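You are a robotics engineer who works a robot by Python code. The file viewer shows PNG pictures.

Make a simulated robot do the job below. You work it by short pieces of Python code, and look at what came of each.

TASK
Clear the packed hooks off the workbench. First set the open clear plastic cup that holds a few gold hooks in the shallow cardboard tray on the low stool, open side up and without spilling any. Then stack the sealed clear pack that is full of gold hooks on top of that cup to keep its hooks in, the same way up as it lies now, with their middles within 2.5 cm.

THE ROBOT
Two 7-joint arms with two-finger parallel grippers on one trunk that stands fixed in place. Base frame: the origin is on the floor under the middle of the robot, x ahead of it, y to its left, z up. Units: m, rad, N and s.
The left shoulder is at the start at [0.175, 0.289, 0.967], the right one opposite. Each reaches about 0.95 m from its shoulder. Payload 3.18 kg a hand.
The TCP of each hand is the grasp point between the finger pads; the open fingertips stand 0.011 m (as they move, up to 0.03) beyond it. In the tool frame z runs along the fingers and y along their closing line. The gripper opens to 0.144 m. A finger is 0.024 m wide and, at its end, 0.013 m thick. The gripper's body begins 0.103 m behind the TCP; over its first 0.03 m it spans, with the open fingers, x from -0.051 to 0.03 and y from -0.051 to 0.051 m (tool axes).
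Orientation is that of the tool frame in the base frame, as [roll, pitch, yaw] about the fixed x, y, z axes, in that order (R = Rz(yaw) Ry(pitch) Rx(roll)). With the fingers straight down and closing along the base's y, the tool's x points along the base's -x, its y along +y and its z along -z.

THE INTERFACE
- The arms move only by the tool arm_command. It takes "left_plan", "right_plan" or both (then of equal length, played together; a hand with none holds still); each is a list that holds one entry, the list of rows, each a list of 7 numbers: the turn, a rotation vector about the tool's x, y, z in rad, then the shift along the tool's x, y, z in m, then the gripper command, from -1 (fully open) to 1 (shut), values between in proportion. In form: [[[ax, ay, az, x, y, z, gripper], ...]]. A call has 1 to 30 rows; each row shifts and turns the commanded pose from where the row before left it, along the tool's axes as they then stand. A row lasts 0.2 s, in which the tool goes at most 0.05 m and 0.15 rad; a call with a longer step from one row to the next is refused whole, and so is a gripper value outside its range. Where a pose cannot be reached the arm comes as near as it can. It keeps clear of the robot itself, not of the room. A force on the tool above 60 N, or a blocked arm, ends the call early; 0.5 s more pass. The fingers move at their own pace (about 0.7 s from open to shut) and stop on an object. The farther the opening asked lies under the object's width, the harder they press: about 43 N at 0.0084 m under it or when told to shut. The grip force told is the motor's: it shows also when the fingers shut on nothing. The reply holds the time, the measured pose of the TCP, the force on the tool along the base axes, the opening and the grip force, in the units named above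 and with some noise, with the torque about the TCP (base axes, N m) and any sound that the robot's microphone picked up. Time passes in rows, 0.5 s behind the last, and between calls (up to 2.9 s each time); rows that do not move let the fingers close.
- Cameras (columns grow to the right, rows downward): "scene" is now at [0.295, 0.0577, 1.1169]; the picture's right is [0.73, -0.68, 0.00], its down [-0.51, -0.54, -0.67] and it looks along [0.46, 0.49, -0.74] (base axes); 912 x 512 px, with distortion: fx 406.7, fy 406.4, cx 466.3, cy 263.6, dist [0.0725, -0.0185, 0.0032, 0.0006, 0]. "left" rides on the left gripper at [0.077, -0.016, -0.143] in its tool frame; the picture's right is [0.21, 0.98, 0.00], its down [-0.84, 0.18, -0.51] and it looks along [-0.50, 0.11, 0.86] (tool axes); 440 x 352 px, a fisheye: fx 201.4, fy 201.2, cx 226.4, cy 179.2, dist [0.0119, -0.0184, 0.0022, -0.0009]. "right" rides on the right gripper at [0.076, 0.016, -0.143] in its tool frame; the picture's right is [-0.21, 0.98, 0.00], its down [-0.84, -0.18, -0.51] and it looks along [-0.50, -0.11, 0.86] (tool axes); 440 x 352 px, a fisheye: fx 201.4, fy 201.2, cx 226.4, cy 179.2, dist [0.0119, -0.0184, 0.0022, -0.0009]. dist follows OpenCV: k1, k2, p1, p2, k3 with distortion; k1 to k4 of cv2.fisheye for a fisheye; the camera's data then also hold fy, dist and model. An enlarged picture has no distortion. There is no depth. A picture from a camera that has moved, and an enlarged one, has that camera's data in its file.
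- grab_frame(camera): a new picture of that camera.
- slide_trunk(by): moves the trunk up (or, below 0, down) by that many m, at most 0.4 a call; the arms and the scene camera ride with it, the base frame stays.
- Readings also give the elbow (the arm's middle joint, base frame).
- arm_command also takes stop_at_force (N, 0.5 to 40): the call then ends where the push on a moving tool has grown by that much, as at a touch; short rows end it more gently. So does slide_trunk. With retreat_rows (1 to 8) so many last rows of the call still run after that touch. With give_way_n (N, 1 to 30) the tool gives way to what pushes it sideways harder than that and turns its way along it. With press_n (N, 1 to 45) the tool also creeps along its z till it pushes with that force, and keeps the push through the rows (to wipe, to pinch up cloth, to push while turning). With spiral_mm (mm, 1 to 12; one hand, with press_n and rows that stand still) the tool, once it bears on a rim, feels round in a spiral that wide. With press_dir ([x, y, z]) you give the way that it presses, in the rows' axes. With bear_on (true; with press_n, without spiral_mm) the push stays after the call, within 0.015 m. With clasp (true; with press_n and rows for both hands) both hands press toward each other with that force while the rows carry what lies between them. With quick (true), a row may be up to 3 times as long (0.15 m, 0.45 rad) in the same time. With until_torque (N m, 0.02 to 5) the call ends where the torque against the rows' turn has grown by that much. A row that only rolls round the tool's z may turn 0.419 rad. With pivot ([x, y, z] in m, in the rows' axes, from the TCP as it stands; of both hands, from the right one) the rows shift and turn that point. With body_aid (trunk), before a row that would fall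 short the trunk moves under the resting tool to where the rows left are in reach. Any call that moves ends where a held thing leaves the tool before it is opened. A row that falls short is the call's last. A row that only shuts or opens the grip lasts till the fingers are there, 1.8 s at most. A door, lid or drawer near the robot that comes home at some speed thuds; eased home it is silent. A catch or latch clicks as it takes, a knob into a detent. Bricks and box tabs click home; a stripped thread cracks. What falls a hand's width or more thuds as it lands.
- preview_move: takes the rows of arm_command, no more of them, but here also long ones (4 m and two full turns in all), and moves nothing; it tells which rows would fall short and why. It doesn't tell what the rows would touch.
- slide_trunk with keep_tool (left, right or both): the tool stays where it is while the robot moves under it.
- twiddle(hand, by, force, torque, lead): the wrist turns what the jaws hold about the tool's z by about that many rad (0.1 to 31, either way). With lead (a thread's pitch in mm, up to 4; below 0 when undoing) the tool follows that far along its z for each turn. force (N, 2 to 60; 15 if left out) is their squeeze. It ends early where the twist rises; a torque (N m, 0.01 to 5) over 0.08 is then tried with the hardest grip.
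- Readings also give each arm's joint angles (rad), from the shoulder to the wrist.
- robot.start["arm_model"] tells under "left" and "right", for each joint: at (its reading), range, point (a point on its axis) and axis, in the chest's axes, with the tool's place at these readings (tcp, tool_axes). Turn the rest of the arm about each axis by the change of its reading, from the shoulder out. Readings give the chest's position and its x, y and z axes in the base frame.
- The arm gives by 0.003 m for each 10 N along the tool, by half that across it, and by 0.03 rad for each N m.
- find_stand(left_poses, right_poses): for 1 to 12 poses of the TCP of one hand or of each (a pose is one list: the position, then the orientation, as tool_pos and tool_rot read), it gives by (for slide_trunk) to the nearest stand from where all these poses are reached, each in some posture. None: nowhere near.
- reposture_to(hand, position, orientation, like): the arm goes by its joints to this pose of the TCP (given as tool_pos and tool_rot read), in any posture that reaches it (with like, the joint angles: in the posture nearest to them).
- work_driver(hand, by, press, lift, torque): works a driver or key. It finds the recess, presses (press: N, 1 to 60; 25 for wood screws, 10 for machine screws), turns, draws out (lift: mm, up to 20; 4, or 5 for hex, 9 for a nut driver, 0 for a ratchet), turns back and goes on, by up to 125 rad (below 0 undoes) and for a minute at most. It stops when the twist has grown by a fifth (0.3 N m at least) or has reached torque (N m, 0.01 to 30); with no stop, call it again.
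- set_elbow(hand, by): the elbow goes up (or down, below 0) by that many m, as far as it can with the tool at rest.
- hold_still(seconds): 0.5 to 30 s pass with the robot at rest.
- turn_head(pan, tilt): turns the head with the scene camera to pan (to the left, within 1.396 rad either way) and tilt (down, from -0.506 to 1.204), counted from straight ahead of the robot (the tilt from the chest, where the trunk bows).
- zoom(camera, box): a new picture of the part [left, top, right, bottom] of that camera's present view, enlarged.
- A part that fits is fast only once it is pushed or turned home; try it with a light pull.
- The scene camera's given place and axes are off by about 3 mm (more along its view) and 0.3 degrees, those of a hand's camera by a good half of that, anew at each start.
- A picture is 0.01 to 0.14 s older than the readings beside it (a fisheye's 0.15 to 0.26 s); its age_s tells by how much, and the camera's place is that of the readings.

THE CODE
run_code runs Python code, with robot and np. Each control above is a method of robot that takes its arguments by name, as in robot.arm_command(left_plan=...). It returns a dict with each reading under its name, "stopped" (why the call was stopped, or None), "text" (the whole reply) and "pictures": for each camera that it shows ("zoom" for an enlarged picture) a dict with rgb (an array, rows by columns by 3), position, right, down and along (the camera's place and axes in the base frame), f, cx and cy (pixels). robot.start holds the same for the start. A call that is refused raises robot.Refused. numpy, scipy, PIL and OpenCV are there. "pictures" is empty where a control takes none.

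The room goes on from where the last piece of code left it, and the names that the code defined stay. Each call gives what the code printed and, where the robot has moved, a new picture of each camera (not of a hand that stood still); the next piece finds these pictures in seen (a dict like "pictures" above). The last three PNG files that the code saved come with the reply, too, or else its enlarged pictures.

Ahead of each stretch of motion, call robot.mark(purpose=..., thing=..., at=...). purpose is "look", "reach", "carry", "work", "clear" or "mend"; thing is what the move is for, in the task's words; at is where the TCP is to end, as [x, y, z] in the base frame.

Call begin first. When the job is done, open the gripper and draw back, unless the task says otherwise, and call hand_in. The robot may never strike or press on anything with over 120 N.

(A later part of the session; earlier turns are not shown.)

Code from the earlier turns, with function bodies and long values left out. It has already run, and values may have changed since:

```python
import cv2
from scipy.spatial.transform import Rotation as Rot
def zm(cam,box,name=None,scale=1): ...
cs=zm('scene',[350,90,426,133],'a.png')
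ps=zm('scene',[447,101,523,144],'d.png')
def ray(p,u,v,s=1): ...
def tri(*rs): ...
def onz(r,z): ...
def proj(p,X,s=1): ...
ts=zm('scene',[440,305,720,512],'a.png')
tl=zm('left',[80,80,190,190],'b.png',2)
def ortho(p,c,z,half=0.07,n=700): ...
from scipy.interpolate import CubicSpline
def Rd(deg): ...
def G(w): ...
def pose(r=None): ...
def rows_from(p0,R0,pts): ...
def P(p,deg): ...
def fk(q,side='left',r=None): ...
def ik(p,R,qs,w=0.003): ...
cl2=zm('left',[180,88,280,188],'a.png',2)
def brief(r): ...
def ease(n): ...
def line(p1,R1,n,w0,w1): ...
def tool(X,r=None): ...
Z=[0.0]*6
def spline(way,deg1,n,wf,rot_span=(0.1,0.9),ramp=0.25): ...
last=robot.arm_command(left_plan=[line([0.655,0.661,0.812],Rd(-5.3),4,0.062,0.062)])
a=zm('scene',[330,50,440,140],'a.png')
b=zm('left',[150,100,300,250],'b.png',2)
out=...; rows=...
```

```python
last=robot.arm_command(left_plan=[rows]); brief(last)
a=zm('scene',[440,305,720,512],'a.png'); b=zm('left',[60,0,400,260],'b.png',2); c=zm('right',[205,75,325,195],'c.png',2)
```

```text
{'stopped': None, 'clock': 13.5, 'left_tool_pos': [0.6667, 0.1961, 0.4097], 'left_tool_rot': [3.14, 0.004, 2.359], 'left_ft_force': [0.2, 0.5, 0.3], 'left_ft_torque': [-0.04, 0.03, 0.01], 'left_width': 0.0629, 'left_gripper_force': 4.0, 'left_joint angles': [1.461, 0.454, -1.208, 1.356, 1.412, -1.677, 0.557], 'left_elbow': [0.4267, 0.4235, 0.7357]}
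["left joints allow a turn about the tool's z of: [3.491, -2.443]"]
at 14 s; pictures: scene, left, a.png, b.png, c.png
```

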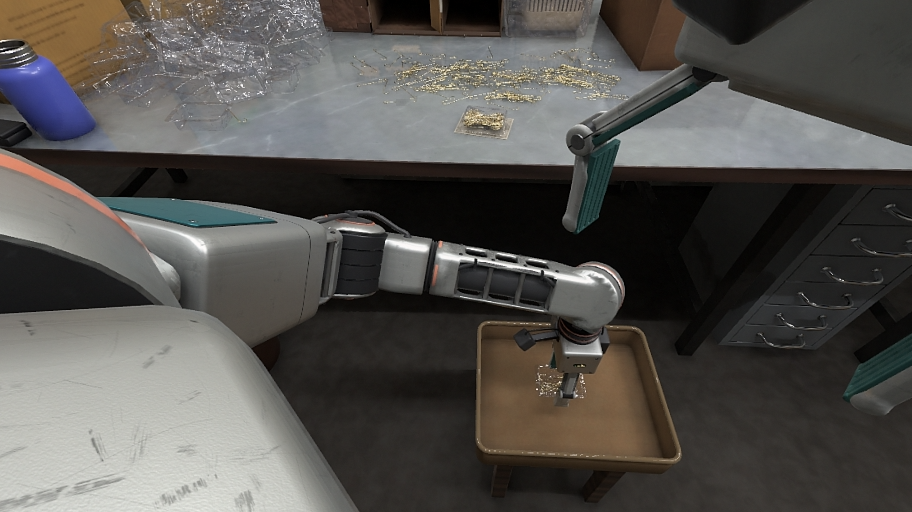

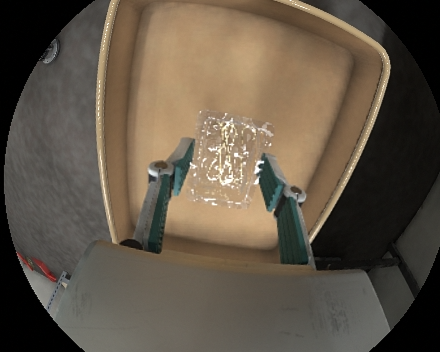

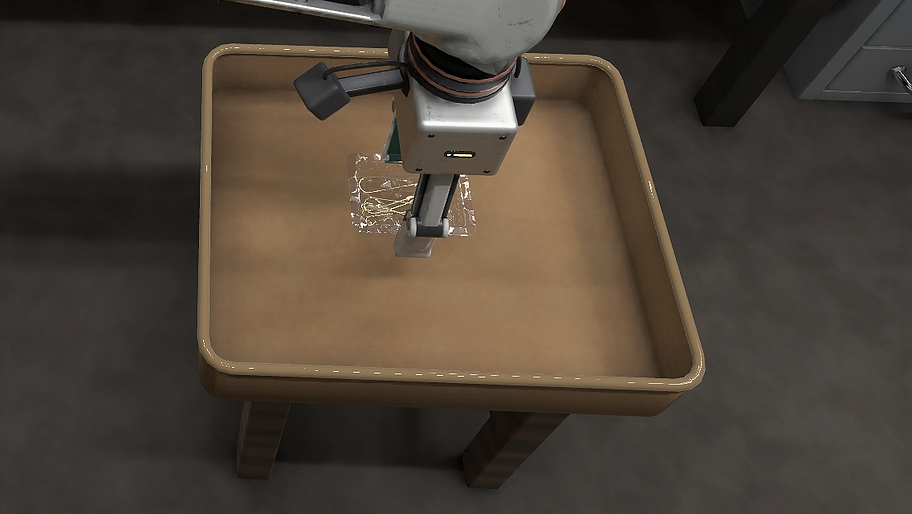

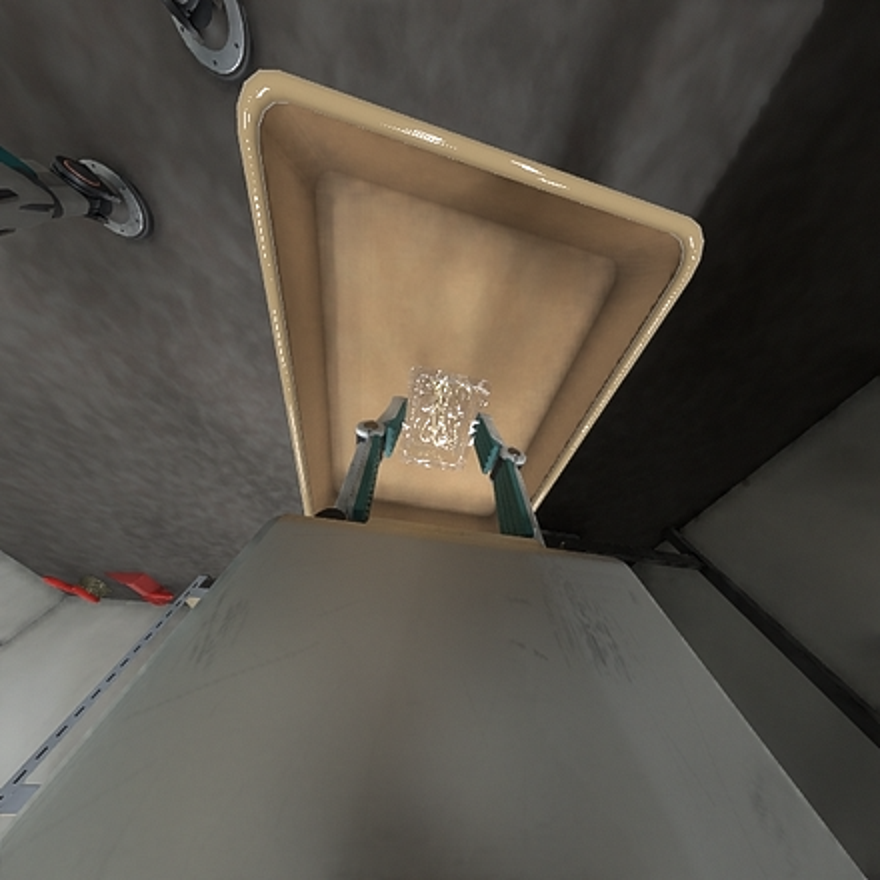

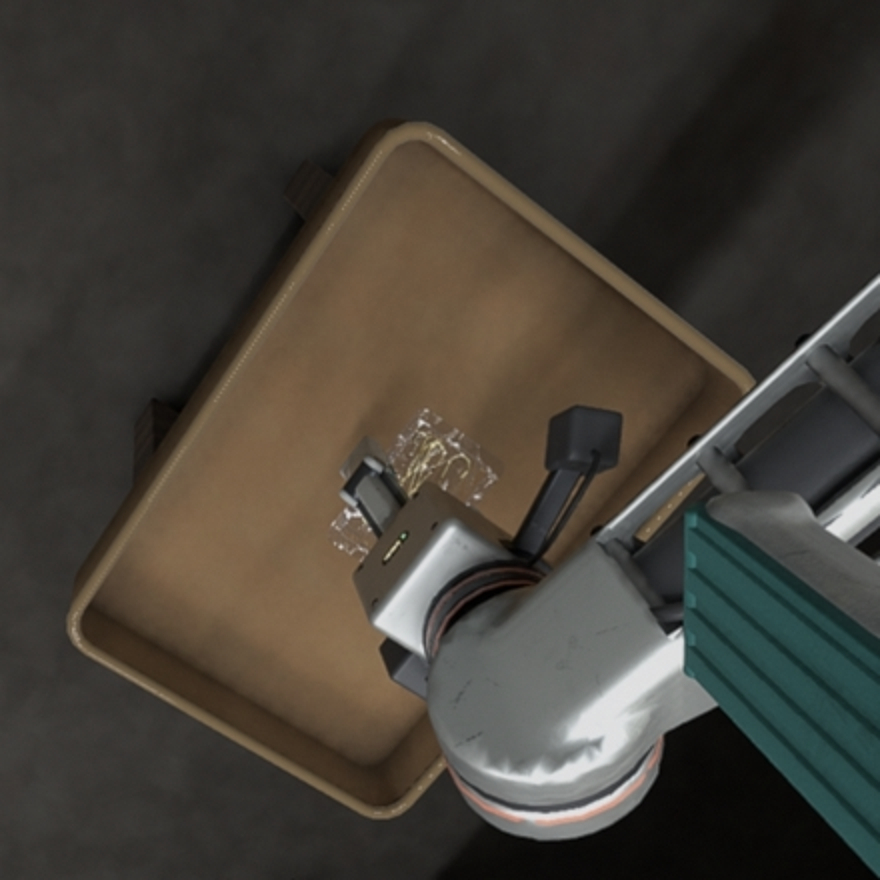

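```python
print('rim NL',tri(ray(a,210,359),ray(b,256,92,2)),tri(ray(tl,530,243,2),ray(b,256,92,2)))
print('rim FL',tri(ray(a,215,52),ray(b,688,232,2)),tri(ray(tl,806,582,2),ray(b,688,232,2)))
print('floor FL',tri(ray(a,220,92),ray(b,614,262,2)),tri(ray(c,706,373,2),ray(b,614,262,2)))
for z in (0.32,0.325,0.33,0.335):
    print(z,'far',[round(float(onz(r,z)[:2].sum()),4) for r in (ray(a,260,90),ray(b,590,325,2),ray(b,560,385,2))],'near',[round(float(onz(r,z)[:2].sum()),4) for r in (ray(tl,400,369,2),ray(b,321,290,2),ray(b,327,400,2))])
b2=zm('left',[130,10,350,130],'b.png',2)
from scipy.ndimage import gaussian_filter as gf
def hp(im): 
    g=np.log(im.astype(float).mean(2)+5); return gf(g,2)-gf(g,8)
for other,nm in ((tl,'tl'),(ts,'ts')):
  for z in (0.32,0.325,0.33,0.335):
    A=hp(ortho(b2,(0.605,0.255),z,0.045,180))[20:-20,20:-20]; B=hp(ortho(other,(0.605,0.255),z,0.045,180))
    m=cv2.matchTemplate(B.astype(np.float32),A.astype(np.float32),cv2.TM_CCOEFF_NORMED); _,mx,_,loc=cv2.minMaxLoc(m)
    print(nm,z,round(mx,2),(np.array(loc)-20)*0.5)
b3=zm('left',[150,100,300,250],'c.png',2)
```

```text
rim NL (array([0.4748, 0.2145, 0.3848]), [0.0007, 0.0007]) (array([0.4753, 0.2112, 0.3872]), [0.0032, 0.0032])
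rim FL (array([0.6451, 0.3859, 0.3872]), [0.0037, 0.0037]) (array([0.6455, 0.3833, 0.3887]), [0.004, 0.004])
floor FL (array([0.6433, 0.3747, 0.3425]), [0.0021, 0.0021]) (array([0.646 , 0.3817, 0.3303]), [0.0017, 0.0017])
0.32 far [1.0457, 1.0438, 1.0452] near [0.6734, 0.6791, 0.6772]
0.325 far [1.0414, 1.0394, 1.0407] near [0.6747, 0.6826, 0.6806]
0.33 far [1.0371, 1.0349, 1.0362] near [0.6759, 0.686, 0.684]
0.335 far [1.0327, 1.0305, 1.0318] near [0.6772, 0.6893, 0.6875]
tl 0.32 0.17 [-3.5  1.5]
tl 0.325 0.14 [6.5 4.5]
tl 0.33 0.13 [4.  1.5]
tl 0.335 0.13 [ 0.5 -1. ]
ts 0.32 0.6 [-2. -3.]
ts 0.325 0.58 [-4.  -2.5]
ts 0.33 0.53 [-5.5 -1.5]
ts 0.335 0.46 [-7.5 -1. ]
at 14 s; pictures: b.png, c.png
```

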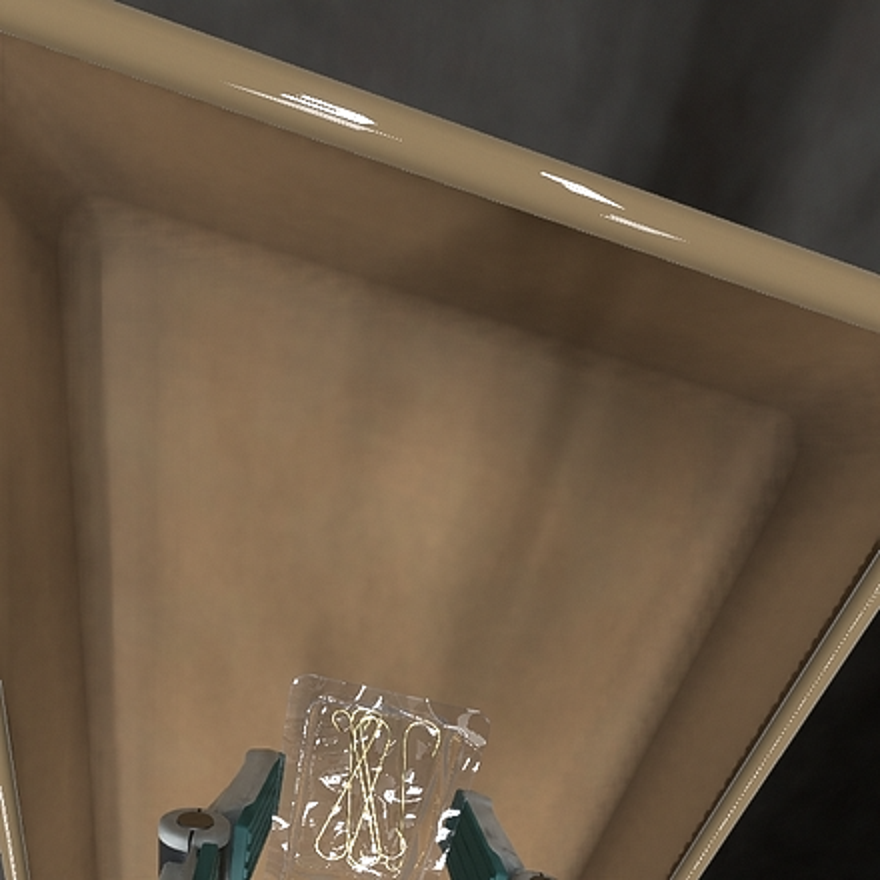

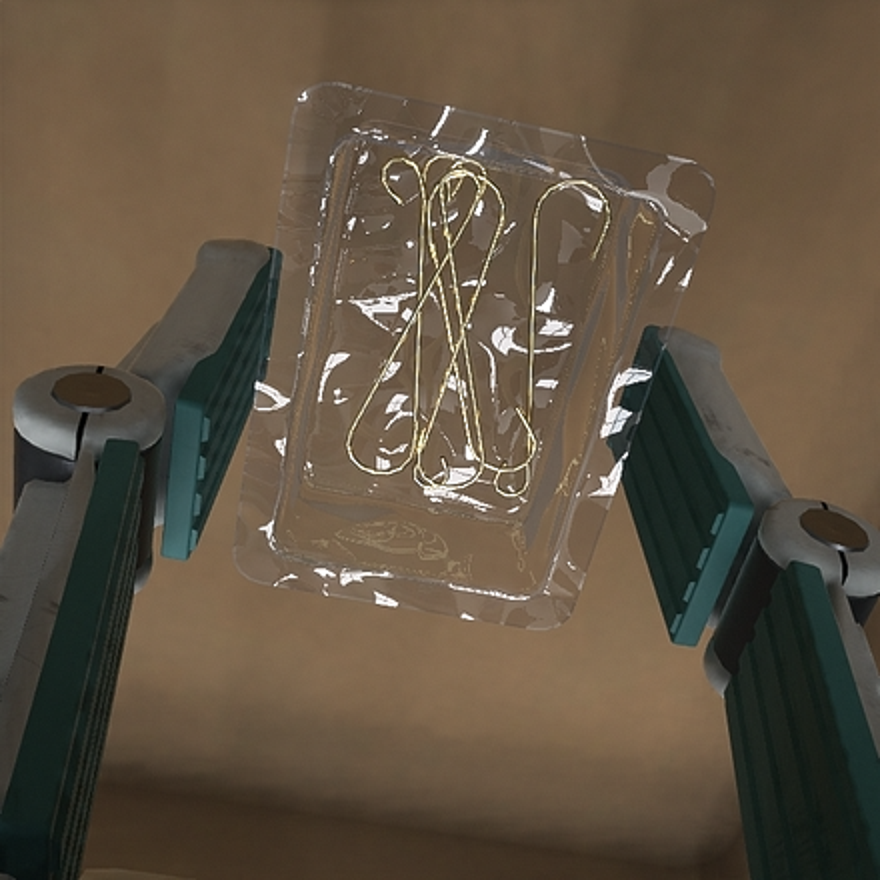

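```python
def down(steps,w):
    p0,R0=pose(); d=R0.inv().apply([0,0,-1.0])
    return [[0,0,0,*map(float,d*s),G(w)] for s in steps]
robot.mark(purpose='carry',thing='open clear plastic cup with a few gold hooks',at=[0.6665,0.196,0.358])
last=robot.arm_command(left_plan=[down([0.005]*7+[0.004,0.003]+[0.002]*11,0.062)],stop_at_force=1.8); brief(last)
a=zm('scene',[500,345,620,430],'a.png'); b=zm('left',[150,100,300,250],'b.png',2)
```

```text
{'stopped': "stopped in row 16 (left hand): the force on the tool changed by as much as was asked; the commanded pose now lies on the row's line, as far along as the tool got", 'clock': 17.1, 'left_tool_pos': [0.6663, 0.1946, 0.3607], 'left_tool_rot': [3.14, 0.005, 2.359], 'left_ft_force': [0.0, -0.1, 0.9], 'left_ft_torque': [0.06, 0.01, -0.02], 'left_width': 0.0629, 'left_gripper_force': 3.3, 'left_joint angles': [1.415, 0.391, -1.211, 1.203, 1.318, -1.546, 0.442], 'left_elbow': [0.4207, 0.4003, 0.7198]}
["left joints allow a turn about the tool's z of: [3.491, -2.618]", "stopped in row 16 (left hand): the force on the tool changed by as much as was asked; the commanded pose now lies on the row's line, as far along as the tool got"]
at 17 s; pictures: scene, left, a.png, b.png
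```

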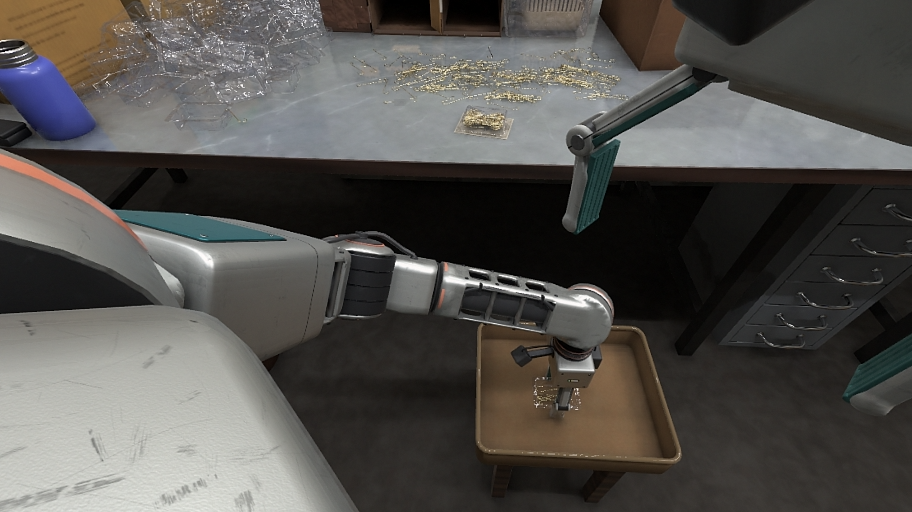

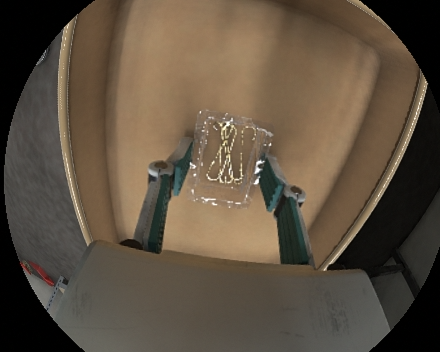

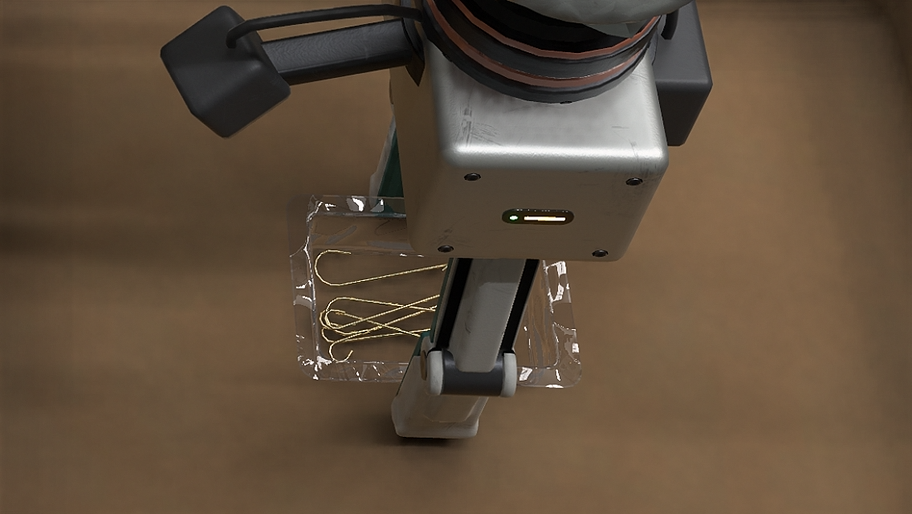

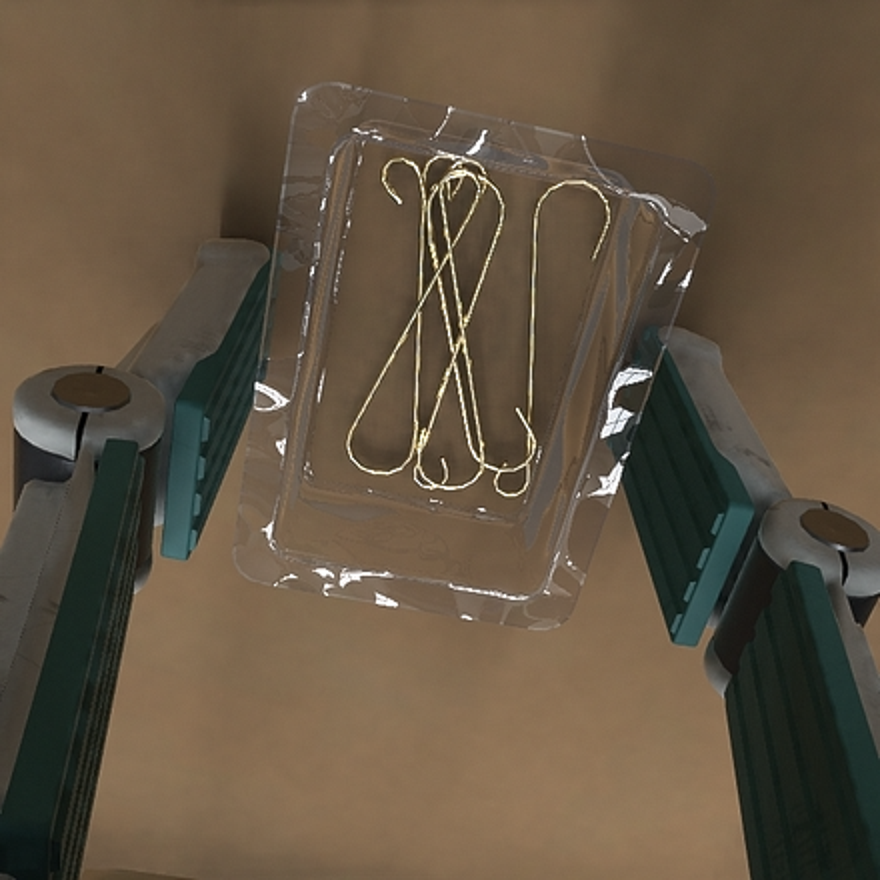

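```python
place_p,place_R=pose()
robot.mark(purpose='clear',thing='open clear plastic cup with a few gold hooks',at=[0.665,0.197,0.42])
rows=[Z+[G(0.069)],Z+[G(0.08)],Z+[G(0.08)]]+line([0.665,0.197,0.42],Rd(-45),4,0.08,0.08)
last=robot.arm_command(left_plan=[rows]); brief(last)
cupL=zm('left',[160,80,300,220],'a.png',2); cupS=zm('scene',[500,355,620,430])
rows,out=spline([[0.655,0.215,0.51],[0.63,0.29,0.68],[0.645,0.37,0.81],[0.71,0.46,0.855],[0.762,0.513,0.835],[0.7745,0.525,0.805]],-57,20,0.08)
pv=robot.preview_move(left_plan=[rows+[[0,0,0,0,0,0.04,G(0.08)]]])['text'];print(pv)
if pv.startswith('every') and last['stopped'] is None and abs(last['left_width']-0.08)<0.003:
    robot.mark(purpose='reach',thing='sealed clear pack full of gold hooks',at=[0.7745,0.525,0.771])
    last=robot.arm_command(left_plan=[rows]); brief(last)
    b=zm('left',[160,80,300,220],'b.png',2); cupS=zm('scene',[510,370,600,425],'c.png')
```

```text
{'stopped': None, 'clock': 19.5, 'left_tool_pos': [0.6649, 0.1961, 0.4193], 'left_tool_rot': [3.138, -0.001, 2.358], 'left_ft_force': [-0.2, -0.9, 0.2], 'left_ft_torque': [0.0, 0.02, 0.04], 'left_width': 0.0802, 'left_gripper_force': 0.1, 'left_joint angles': [1.463, 0.461, -1.194, 1.386, 1.428, -1.719, 0.583], 'left_elbow': [0.4278, 0.4245, 0.7366]}
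["left joints allow a turn about the tool's z of: [3.491, -2.443]"]
max step 0.0469 0.026
every row is in reach
{'stopped': None, 'clock': 23.9, 'left_tool_pos': [0.7761, 0.5269, 0.8023], 'left_tool_rot': [-3.135, 0.003, 2.148], 'left_ft_force': [-0.1, -0.7, 1.3], 'left_ft_torque': [0.0, 0.0, -0.02], 'left_width': 0.0802, 'left_gripper_force': 0.2, 'left_joint angles': [2.159, 0.785, -1.079, 0.935, 2.182, -2.416, 0.014], 'left_elbow': [0.4518, 0.5221, 0.9616]}
["left joints allow a turn about the tool's z of: [3.142, -3.316]"]
at 24 s; pictures: scene, left, a.png, b.png, c.png
```

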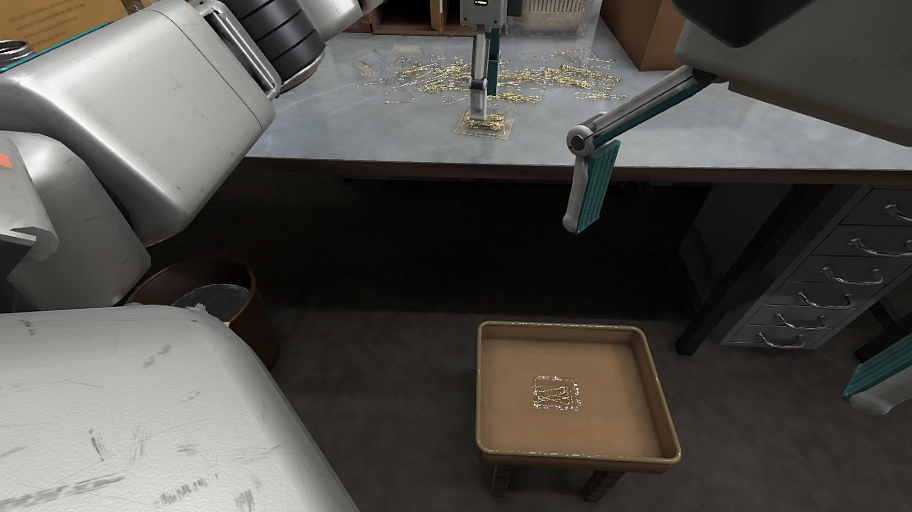

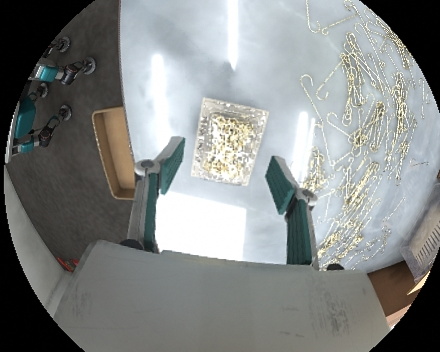

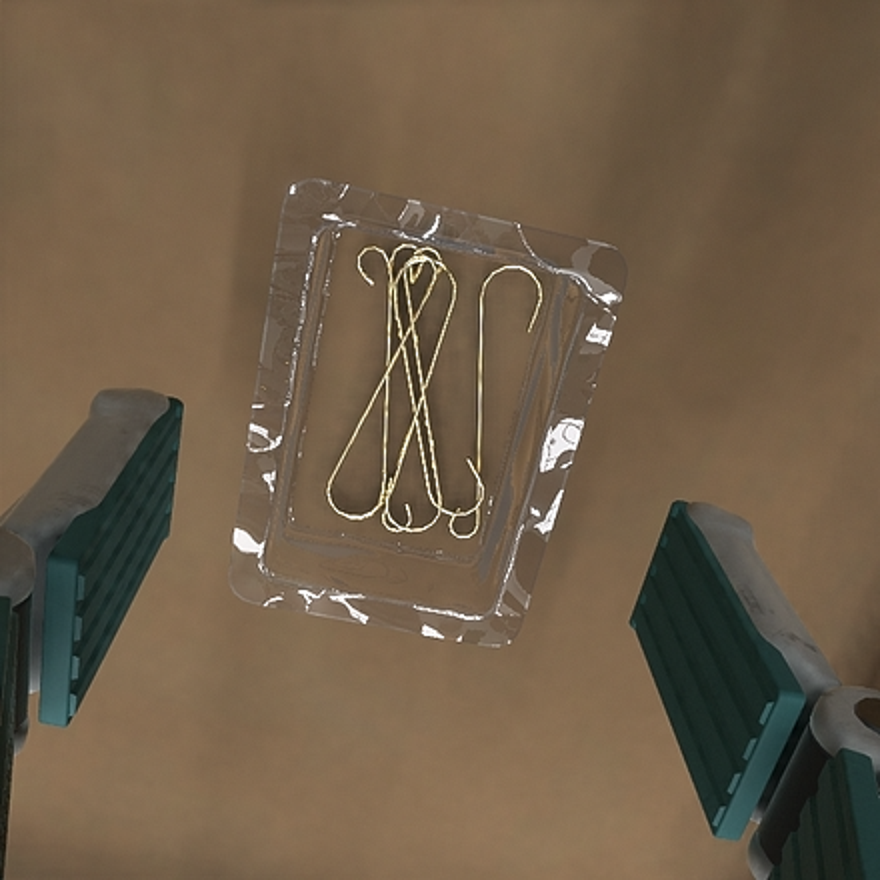

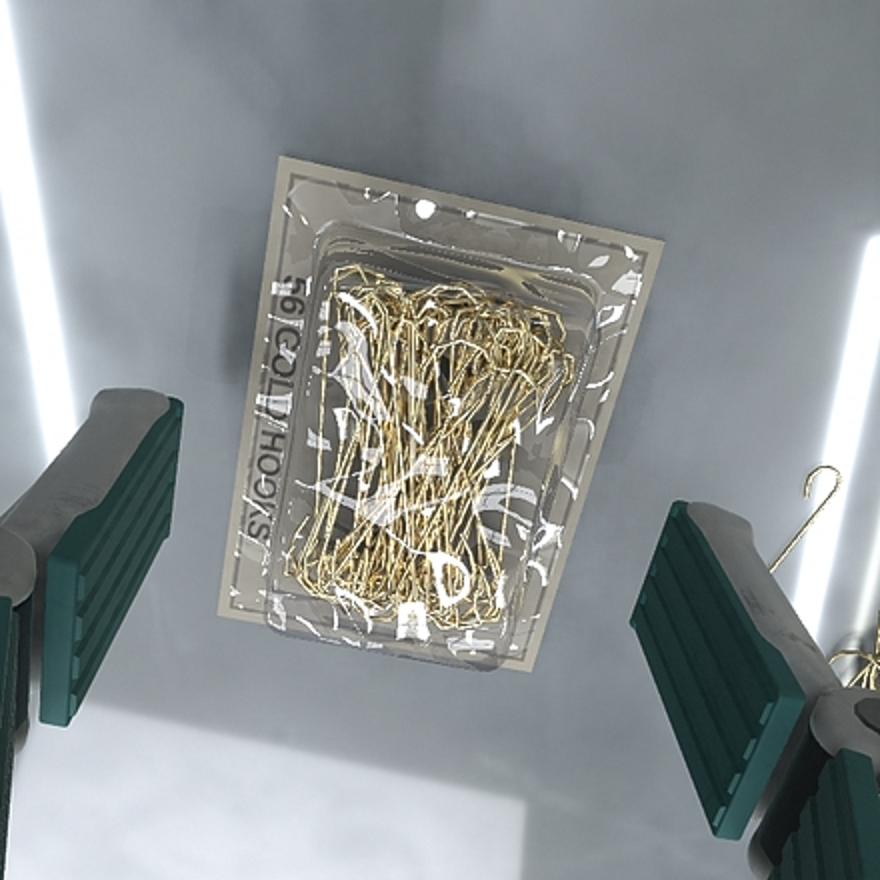

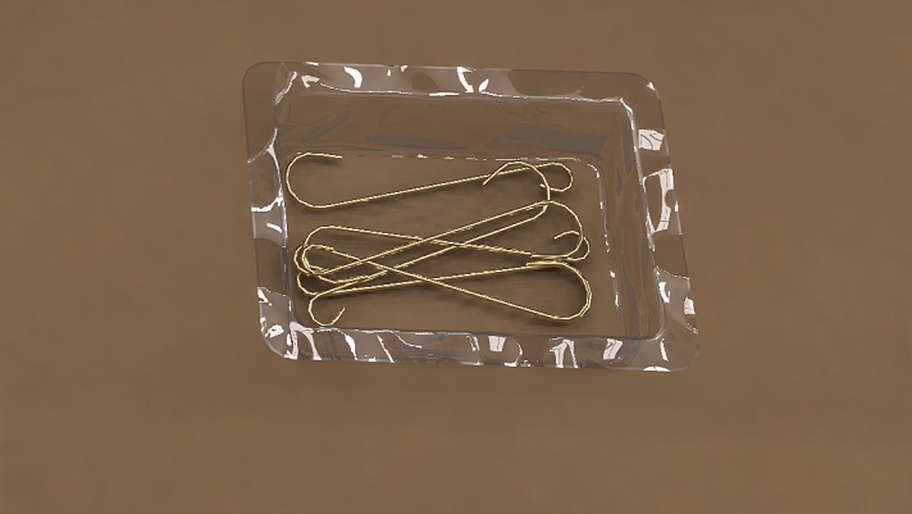

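```python
cq=[(279,155),(665,241),(531,672),(217,615)]
for z in (0.737,0.739,0.741):
    C=np.array([onz(ray(b,*q,2),z) for q in cq]); d=(C[3]+C[2]-C[0]-C[1])/2
    print(z,C.mean(0).round(4),np.linalg.norm(C-np.roll(C,-1,0),axis=1).round(4),np.degrees(np.arctan2(d[1],d[0])).round(1))
for q,s_ in zip(cq,[(83,374),(198,142),(799,217),(720,459)]): print(tri(ray(b,*q,2),ray(ps,*s_)))
C=np.array([onz(ray(cupL,*q,2),0.346) for q in [(287,174),(633,250),(517,650),(225,598)]]); d=(C[3]+C[2]-C[0]-C[1])/2
print('cup',C.mean(0).round(4),np.linalg.norm(C-np.roll(C,-1,0),axis=1).round(4),np.degrees(np.arctan2(d[1],d[0])).round(1))
CS=np.array([onz(ray(cupS,*q),0.346) for q in [(240,61),(657,74),(704,373),(263,357)]]); print(CS.mean(0))
```

```text
0.737 [0.7772 0.526  0.737 ] [0.0703 0.0944 0.0702 0.0942] -56.7
0.739 [0.7767 0.5266 0.739 ] [0.0698 0.0934 0.0696 0.0933] -56.7
0.741 [0.7762 0.5271 0.741 ] [0.069  0.0926 0.0689 0.0924] -56.7
(array([0.7212, 0.5469, 0.7388]), [0.0009, 0.0009])
(array([0.7793, 0.5852, 0.7391]), [0.0009, 0.0009])
(array([0.8308, 0.5069, 0.739 ]), [0.0006, 0.0006])
(array([0.7728, 0.4687, 0.7386]), [0.0006, 0.0006])
cup [0.6663 0.1939 0.346 ] [0.0653 0.0894 0.0665 0.0894] -44.5
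[0.66375 0.19615 0.346  ]
at 24 s; pictures: none, as the robot has not moved
```

```python
gp=[0.7765,0.5266,0.772]
robot.mark(purpose='reach',thing='sealed clear pack full of gold hooks',at=gp)
last=robot.arm_command(left_plan=[line(gp,Rd(-56.7),5,0.08,0.068)]); brief(last)
if last['stopped'] is None and np.linalg.norm(pose()[0]-gp)<0.003 and abs(last['left_ft_force'][2])<2.5:
    last=robot.arm_command(left_plan=[[Z+[G(0.059)],Z+[G(0.052)],Z+[G(0.047)]]]); brief(last)
a=zm('scene',[440,90,530,150],'a.png'); b=zm('left',[150,90,300,240],'b.png',2)
```

```text
{'stopped': None, 'clock': 25.3, 'left_tool_pos': [0.7766, 0.527, 0.7733], 'left_tool_rot': [3.135, -0.001, 2.147], 'left_ft_force': [-0.8, 0.1, -0.3], 'left_ft_torque': [0.01, 0.01, -0.01], 'left_width': 0.0683, 'left_gripper_force': 0.1, 'left_joint angles': [2.091, 0.799, -1.058, 0.976, 2.107, -2.334, -0.026], 'left_elbow': [0.4502, 0.5296, 0.9411]}
["left joints allow a turn about the tool's z of: [3.142, -3.142]"]
{'stopped': None, 'clock': 26.7, 'left_tool_pos': [0.7767, 0.5269, 0.7732], 'left_tool_rot': [3.135, -0.001, 2.147], 'left_ft_force': [0.5, 0.1, 0.3], 'left_ft_torque': [0.01, -0.01, 0.02], 'left_width': 0.05, 'left_gripper_force': 10.1, 'left_joint angles': [2.091, 0.799, -1.058, 0.977, 2.107, -2.334, -0.026], 'left_elbow': [0.4502, 0.5296, 0.9411]}
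["left joints allow a turn about the tool's z of: [3.142, -3.142]"]
at 27 s; pictures: scene, left, a.png, b.png
```

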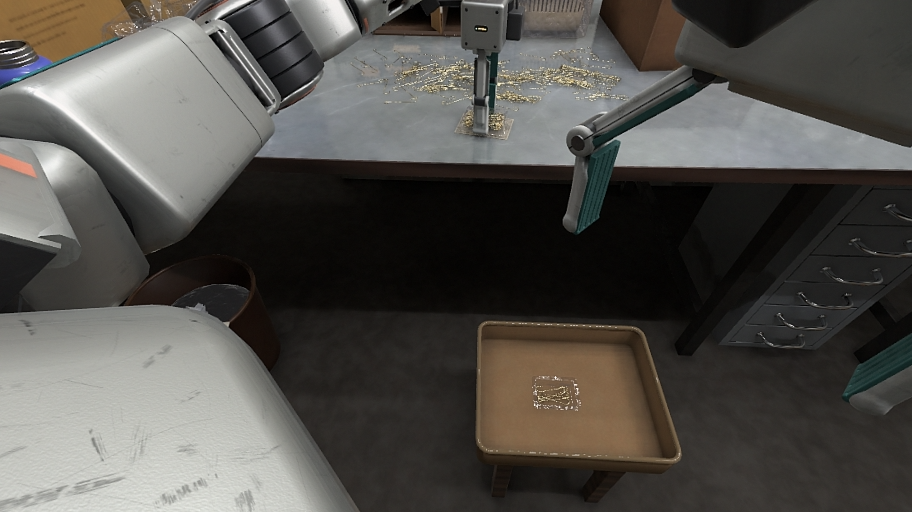

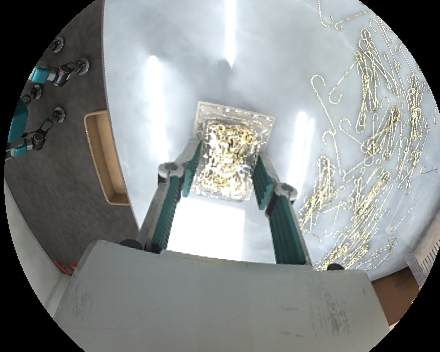

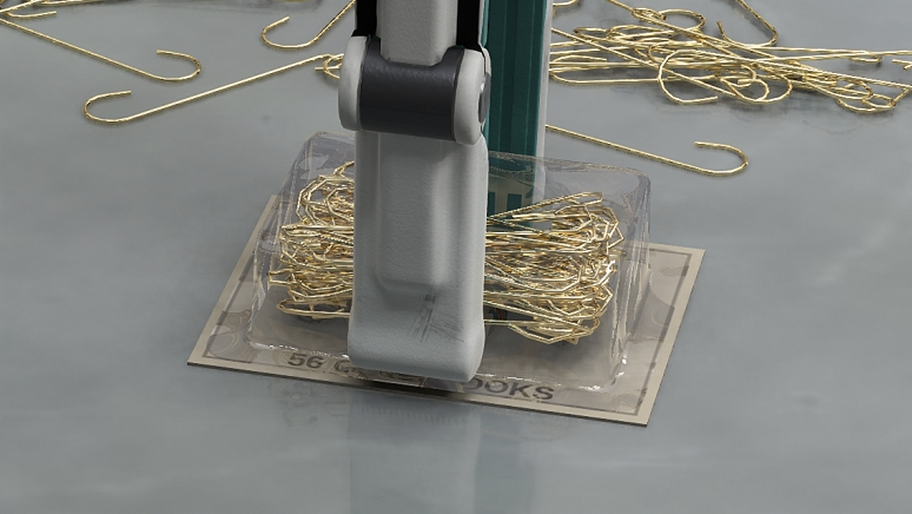

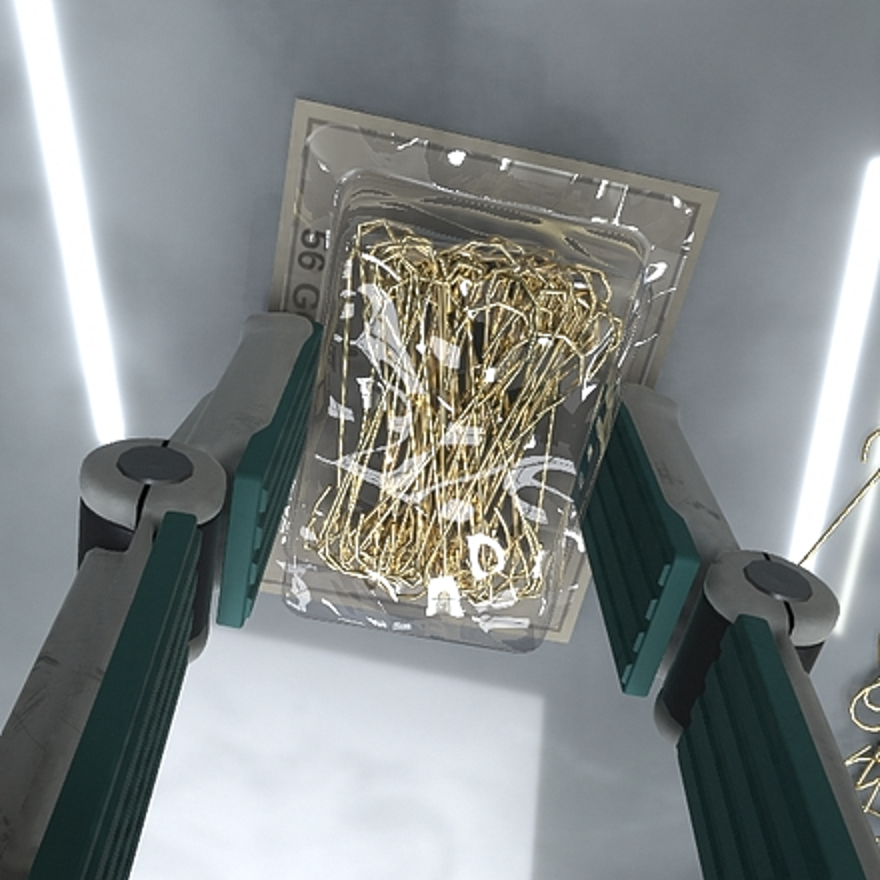

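```python
c0=[tool(onz(ray(b,*q,2),0.739)) for q in [(296,98),(719,193),(569,643)]]; print(c0,(c0[0]+c0[2])/2)
robot.mark(purpose='carry',thing='sealed clear pack full of gold hooks',at=[0.6663,0.194,0.381])
last=robot.arm_command(left_plan=[line([0.772,0.522,0.81],Rd(-56.7),4,0.047,0.047)]); brief(last)
a=zm('scene',[440,75,530,145],'a.png'); b=zm('left',[150,90,300,240],'b.png',2)
rows,out=spline([[0.745,0.493,0.838],[0.69,0.435,0.842],[0.638,0.36,0.795],[0.63,0.285,0.67],[0.656,0.212,0.505],[0.666,0.194,0.41]],-44.7,22,0.047)
print(np.array([o[0] for o in out]).round(3))
print(robot.preview_move(left_plan=[rows+[[0,0,0,0,0,0.04,G(0.047)]]])['text'])
```

```text
[array([ 0.0463, -0.0354,  0.034 ]), array([0.0463, 0.0349, 0.0345]), array([-0.0477,  0.0351,  0.0344])] [-0.0007  -0.00015  0.0342 ]
{'stopped': None, 'clock': 28.1, 'left_tool_pos': [0.7729, 0.5207, 0.8107], 'left_tool_rot': [-3.137, -0.006, 2.154], 'left_ft_force': [-0.3, -0.5, -0.8], 'left_ft_torque': [-0.01, 0.01, -0.01], 'left_width': 0.05, 'left_gripper_force': 10.1, 'left_joint angles': [2.173, 0.792, -1.098, 0.969, 2.218, -2.44, 0.07], 'left_elbow': [0.4528, 0.5261, 0.964]}
["left joints allow a turn about the tool's z of: [3.316, -3.142]"]
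max step 0.0412 0.023
[[0.772 0.519 0.812]
 [0.766 0.514 0.818]
 [0.756 0.504 0.829]
 [0.74  0.488 0.841]
 [0.716 0.464 0.846]
 [0.689 0.434 0.842]
 [0.665 0.403 0.829]
 [0.646 0.374 0.809]
 [0.633 0.349 0.782]
 [0.627 0.327 0.75 ]
 [0.626 0.307 0.714]
 [0.629 0.289 0.678]
 [0.634 0.271 0.641]
 [0.639 0.253 0.606]
 [0.646 0.236 0.57 ]
 [0.652 0.221 0.534]
 [0.657 0.21  0.498]
 [0.661 0.203 0.465]
 [0.663 0.198 0.439]
 [0.665 0.196 0.421]
 [0.666 0.194 0.412]
 [0.666 0.194 0.41 ]]
every row is in reach
at 28 s; pictures: scene, left, a.png, b.png
```

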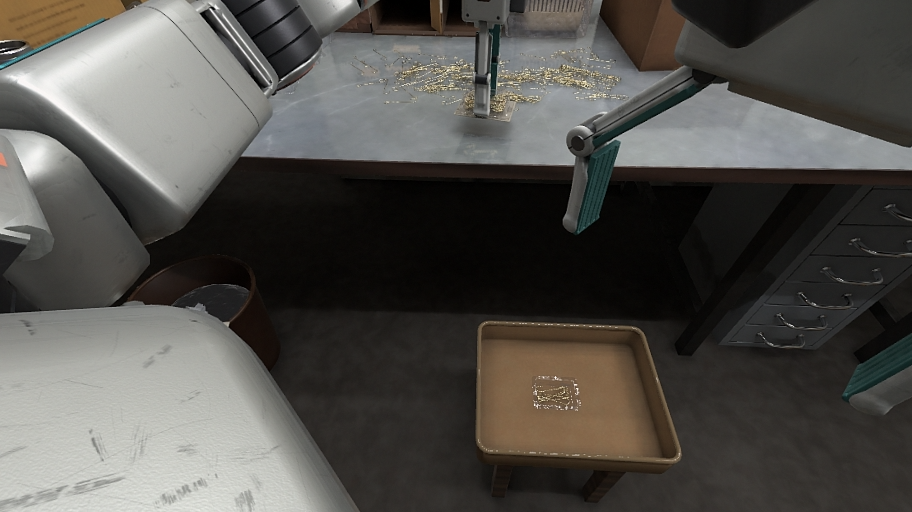

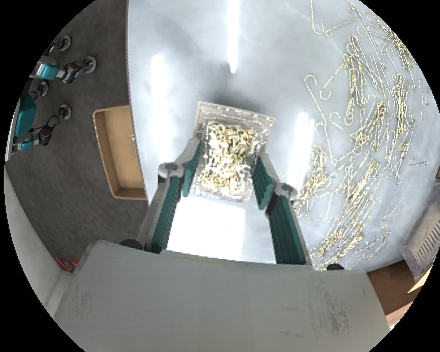

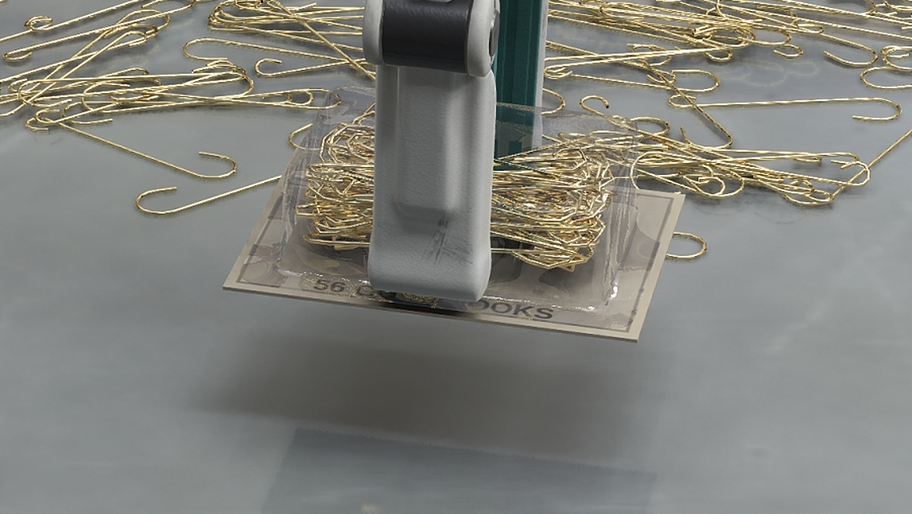

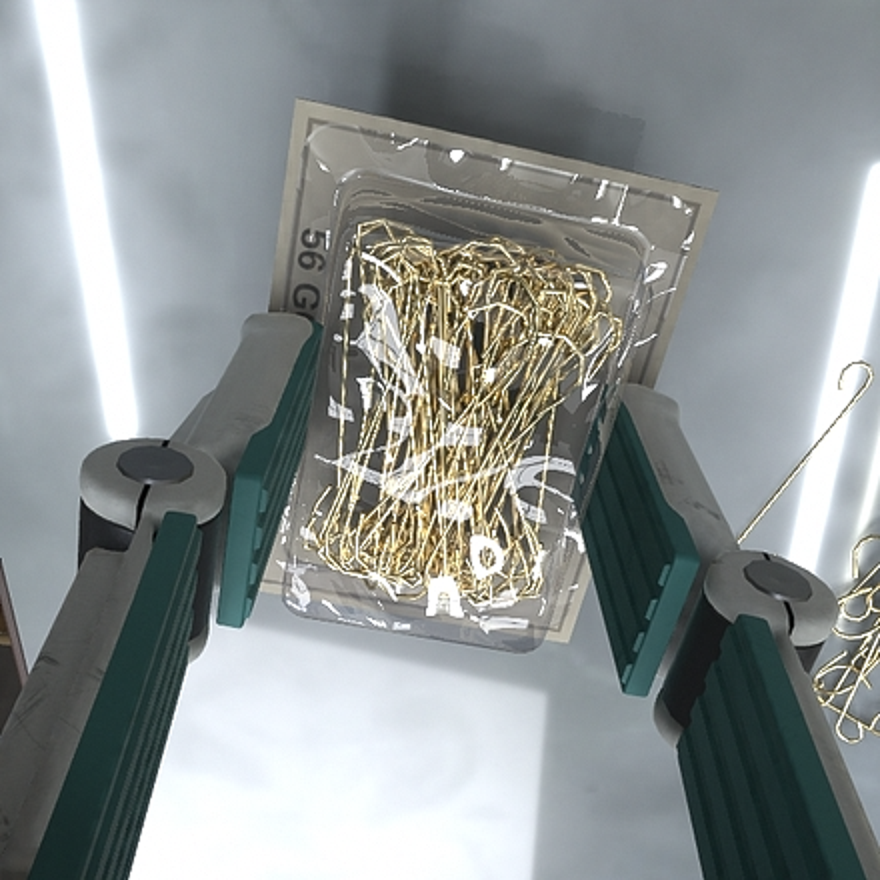

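```python
last=robot.arm_command(left_plan=[rows]); brief(last)
a=zm('scene',[510,365,610,425],'a.png'); b=zm('left',[150,90,300,240],'b.png',2)
```

```text
{'stopped': None, 'clock': 32.8, 'left_tool_pos': [0.6675, 0.1956, 0.4097], 'left_tool_rot': [-3.142, 0.006, 2.359], 'left_ft_force': [-0.4, 0.4, -0.8], 'left_ft_torque': [-0.02, 0.01, 0.01], 'left_width': 0.05, 'left_gripper_force': 9.8, 'left_joint angles': [1.543, 0.471, -1.346, 1.349, 1.463, -1.587, 0.562], 'left_elbow': [0.439, 0.4279, 0.7508]}
["left joints allow a turn about the tool's z of: [3.491, -2.443]"]
at 33 s; pictures: scene, left, a.png, b.png
```

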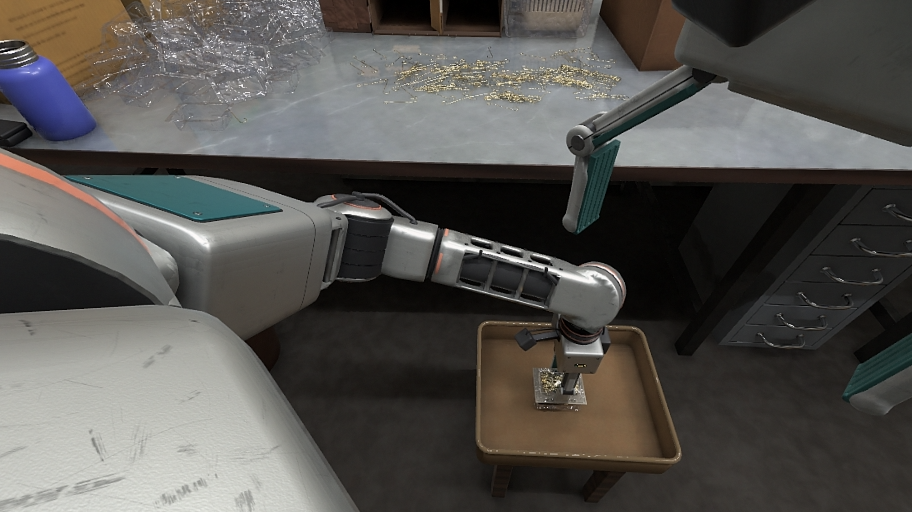

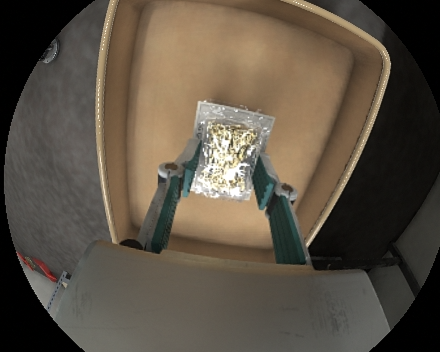

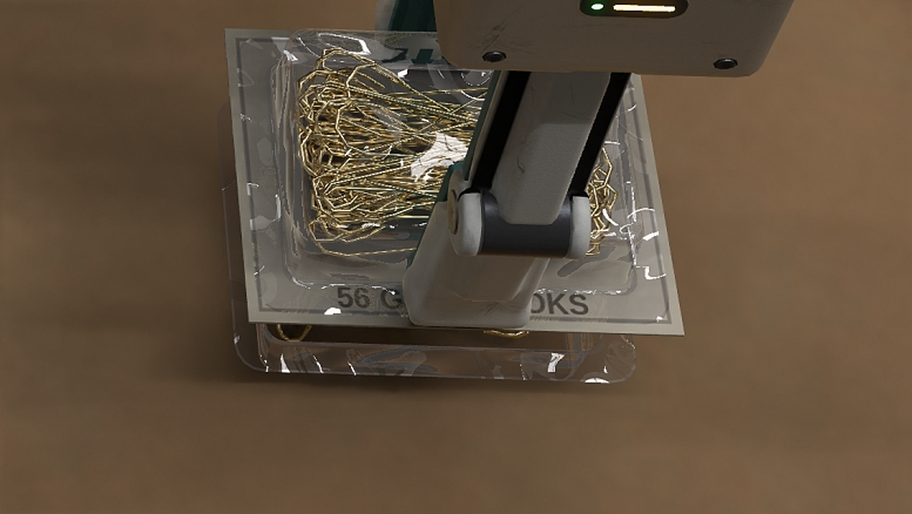

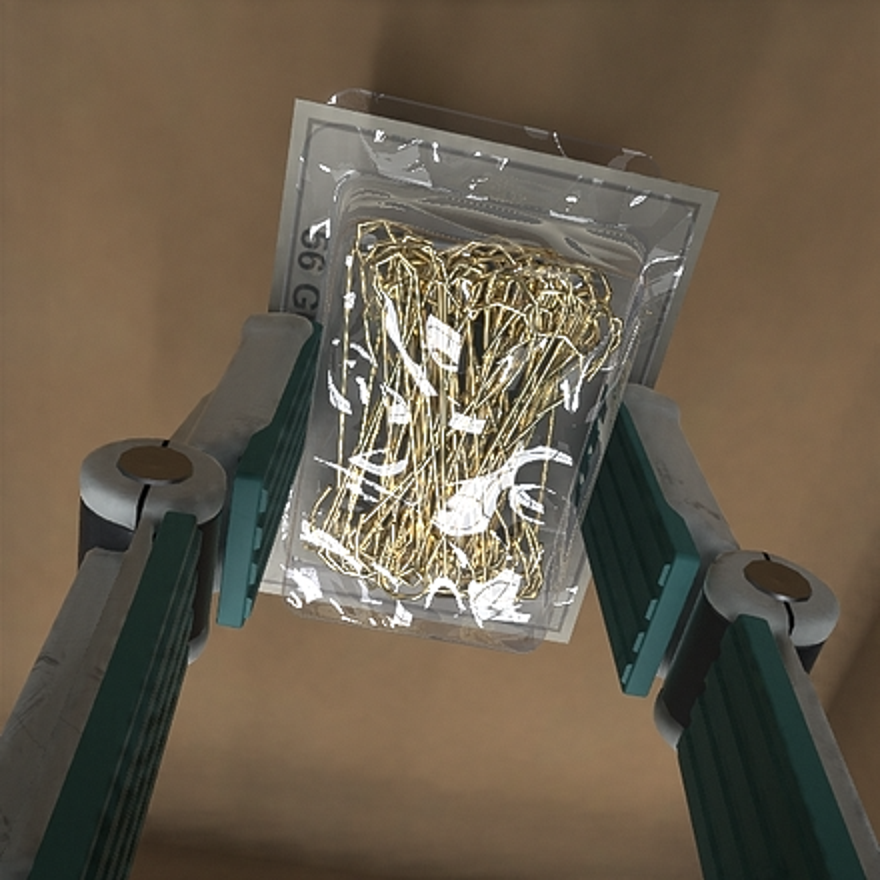

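```python
p0,R0=pose()
K=np.array([onz(ray(a,*q),p0[2]-0.0342) for q in [(224,29),(684,334)]]); print('card centre (scene)',K.mean(0),'cup',CS.mean(0))
off1=(CS.mean(0)-K.mean(0))[:2]; off2=(np.array([0.6663,0.1939,0])-(p0+R0.apply([-0.0007,0,0.034])))[:2]; print(off1,off2)
off=(off1+off2)/2
assert np.linalg.norm(off)<0.005
steps=[0.005]*4+[0.003]+[0.0015]*10
rows=[[0,0,0,*map(float,R0.inv().apply([*(off/4 if i<4 else (0,0)),-s])),G(0.047)] for i,s in enumerate(steps)]
robot.mark(purpose='carry',thing='sealed clear pack full of gold hooks',at=[float(p0[0]+off[0]),float(p0[1]+off[1]),0.381])
last=robot.arm_command(left_plan=[rows],stop_at_force=1.8); brief(last)
a=zm('scene',[510,365,610,425],'a.png'); b=zm('left',[150,90,300,240],'b.png',2)
```

```text
card centre (scene) [0.66495 0.19615 0.3755 ] cup [0.66375 0.19615 0.346  ]
[-0.0012  0.    ] [-0.00185077 -0.0010724 ]
{'stopped': "stopped in row 13 (left hand): the force on the tool changed by as much as was asked; the commanded pose now lies on the row's line, as far along as the tool got", 'clock': 35.8, 'left_tool_pos': [0.6649, 0.1934, 0.3803], 'left_tool_rot': [3.14, 0.006, 2.359], 'left_ft_force': [0.9, -0.2, 0.7], 'left_ft_torque': [0.01, 0.0, 0.01], 'left_width': 0.05, 'left_gripper_force': 10.1, 'left_joint angles': [1.504, 0.438, -1.349, 1.276, 1.407, -1.52, 0.513], 'left_elbow': [0.4372, 0.4176, 0.743]}
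["left joints allow a turn about the tool's z of: [3.491, -2.443]", "stopped in row 13 (left hand): the force on the tool changed by as much as was asked; the commanded pose now lies on the row's line, as far along as the tool got"]
at 36 s; pictures: scene, left, a.png, b.png
```

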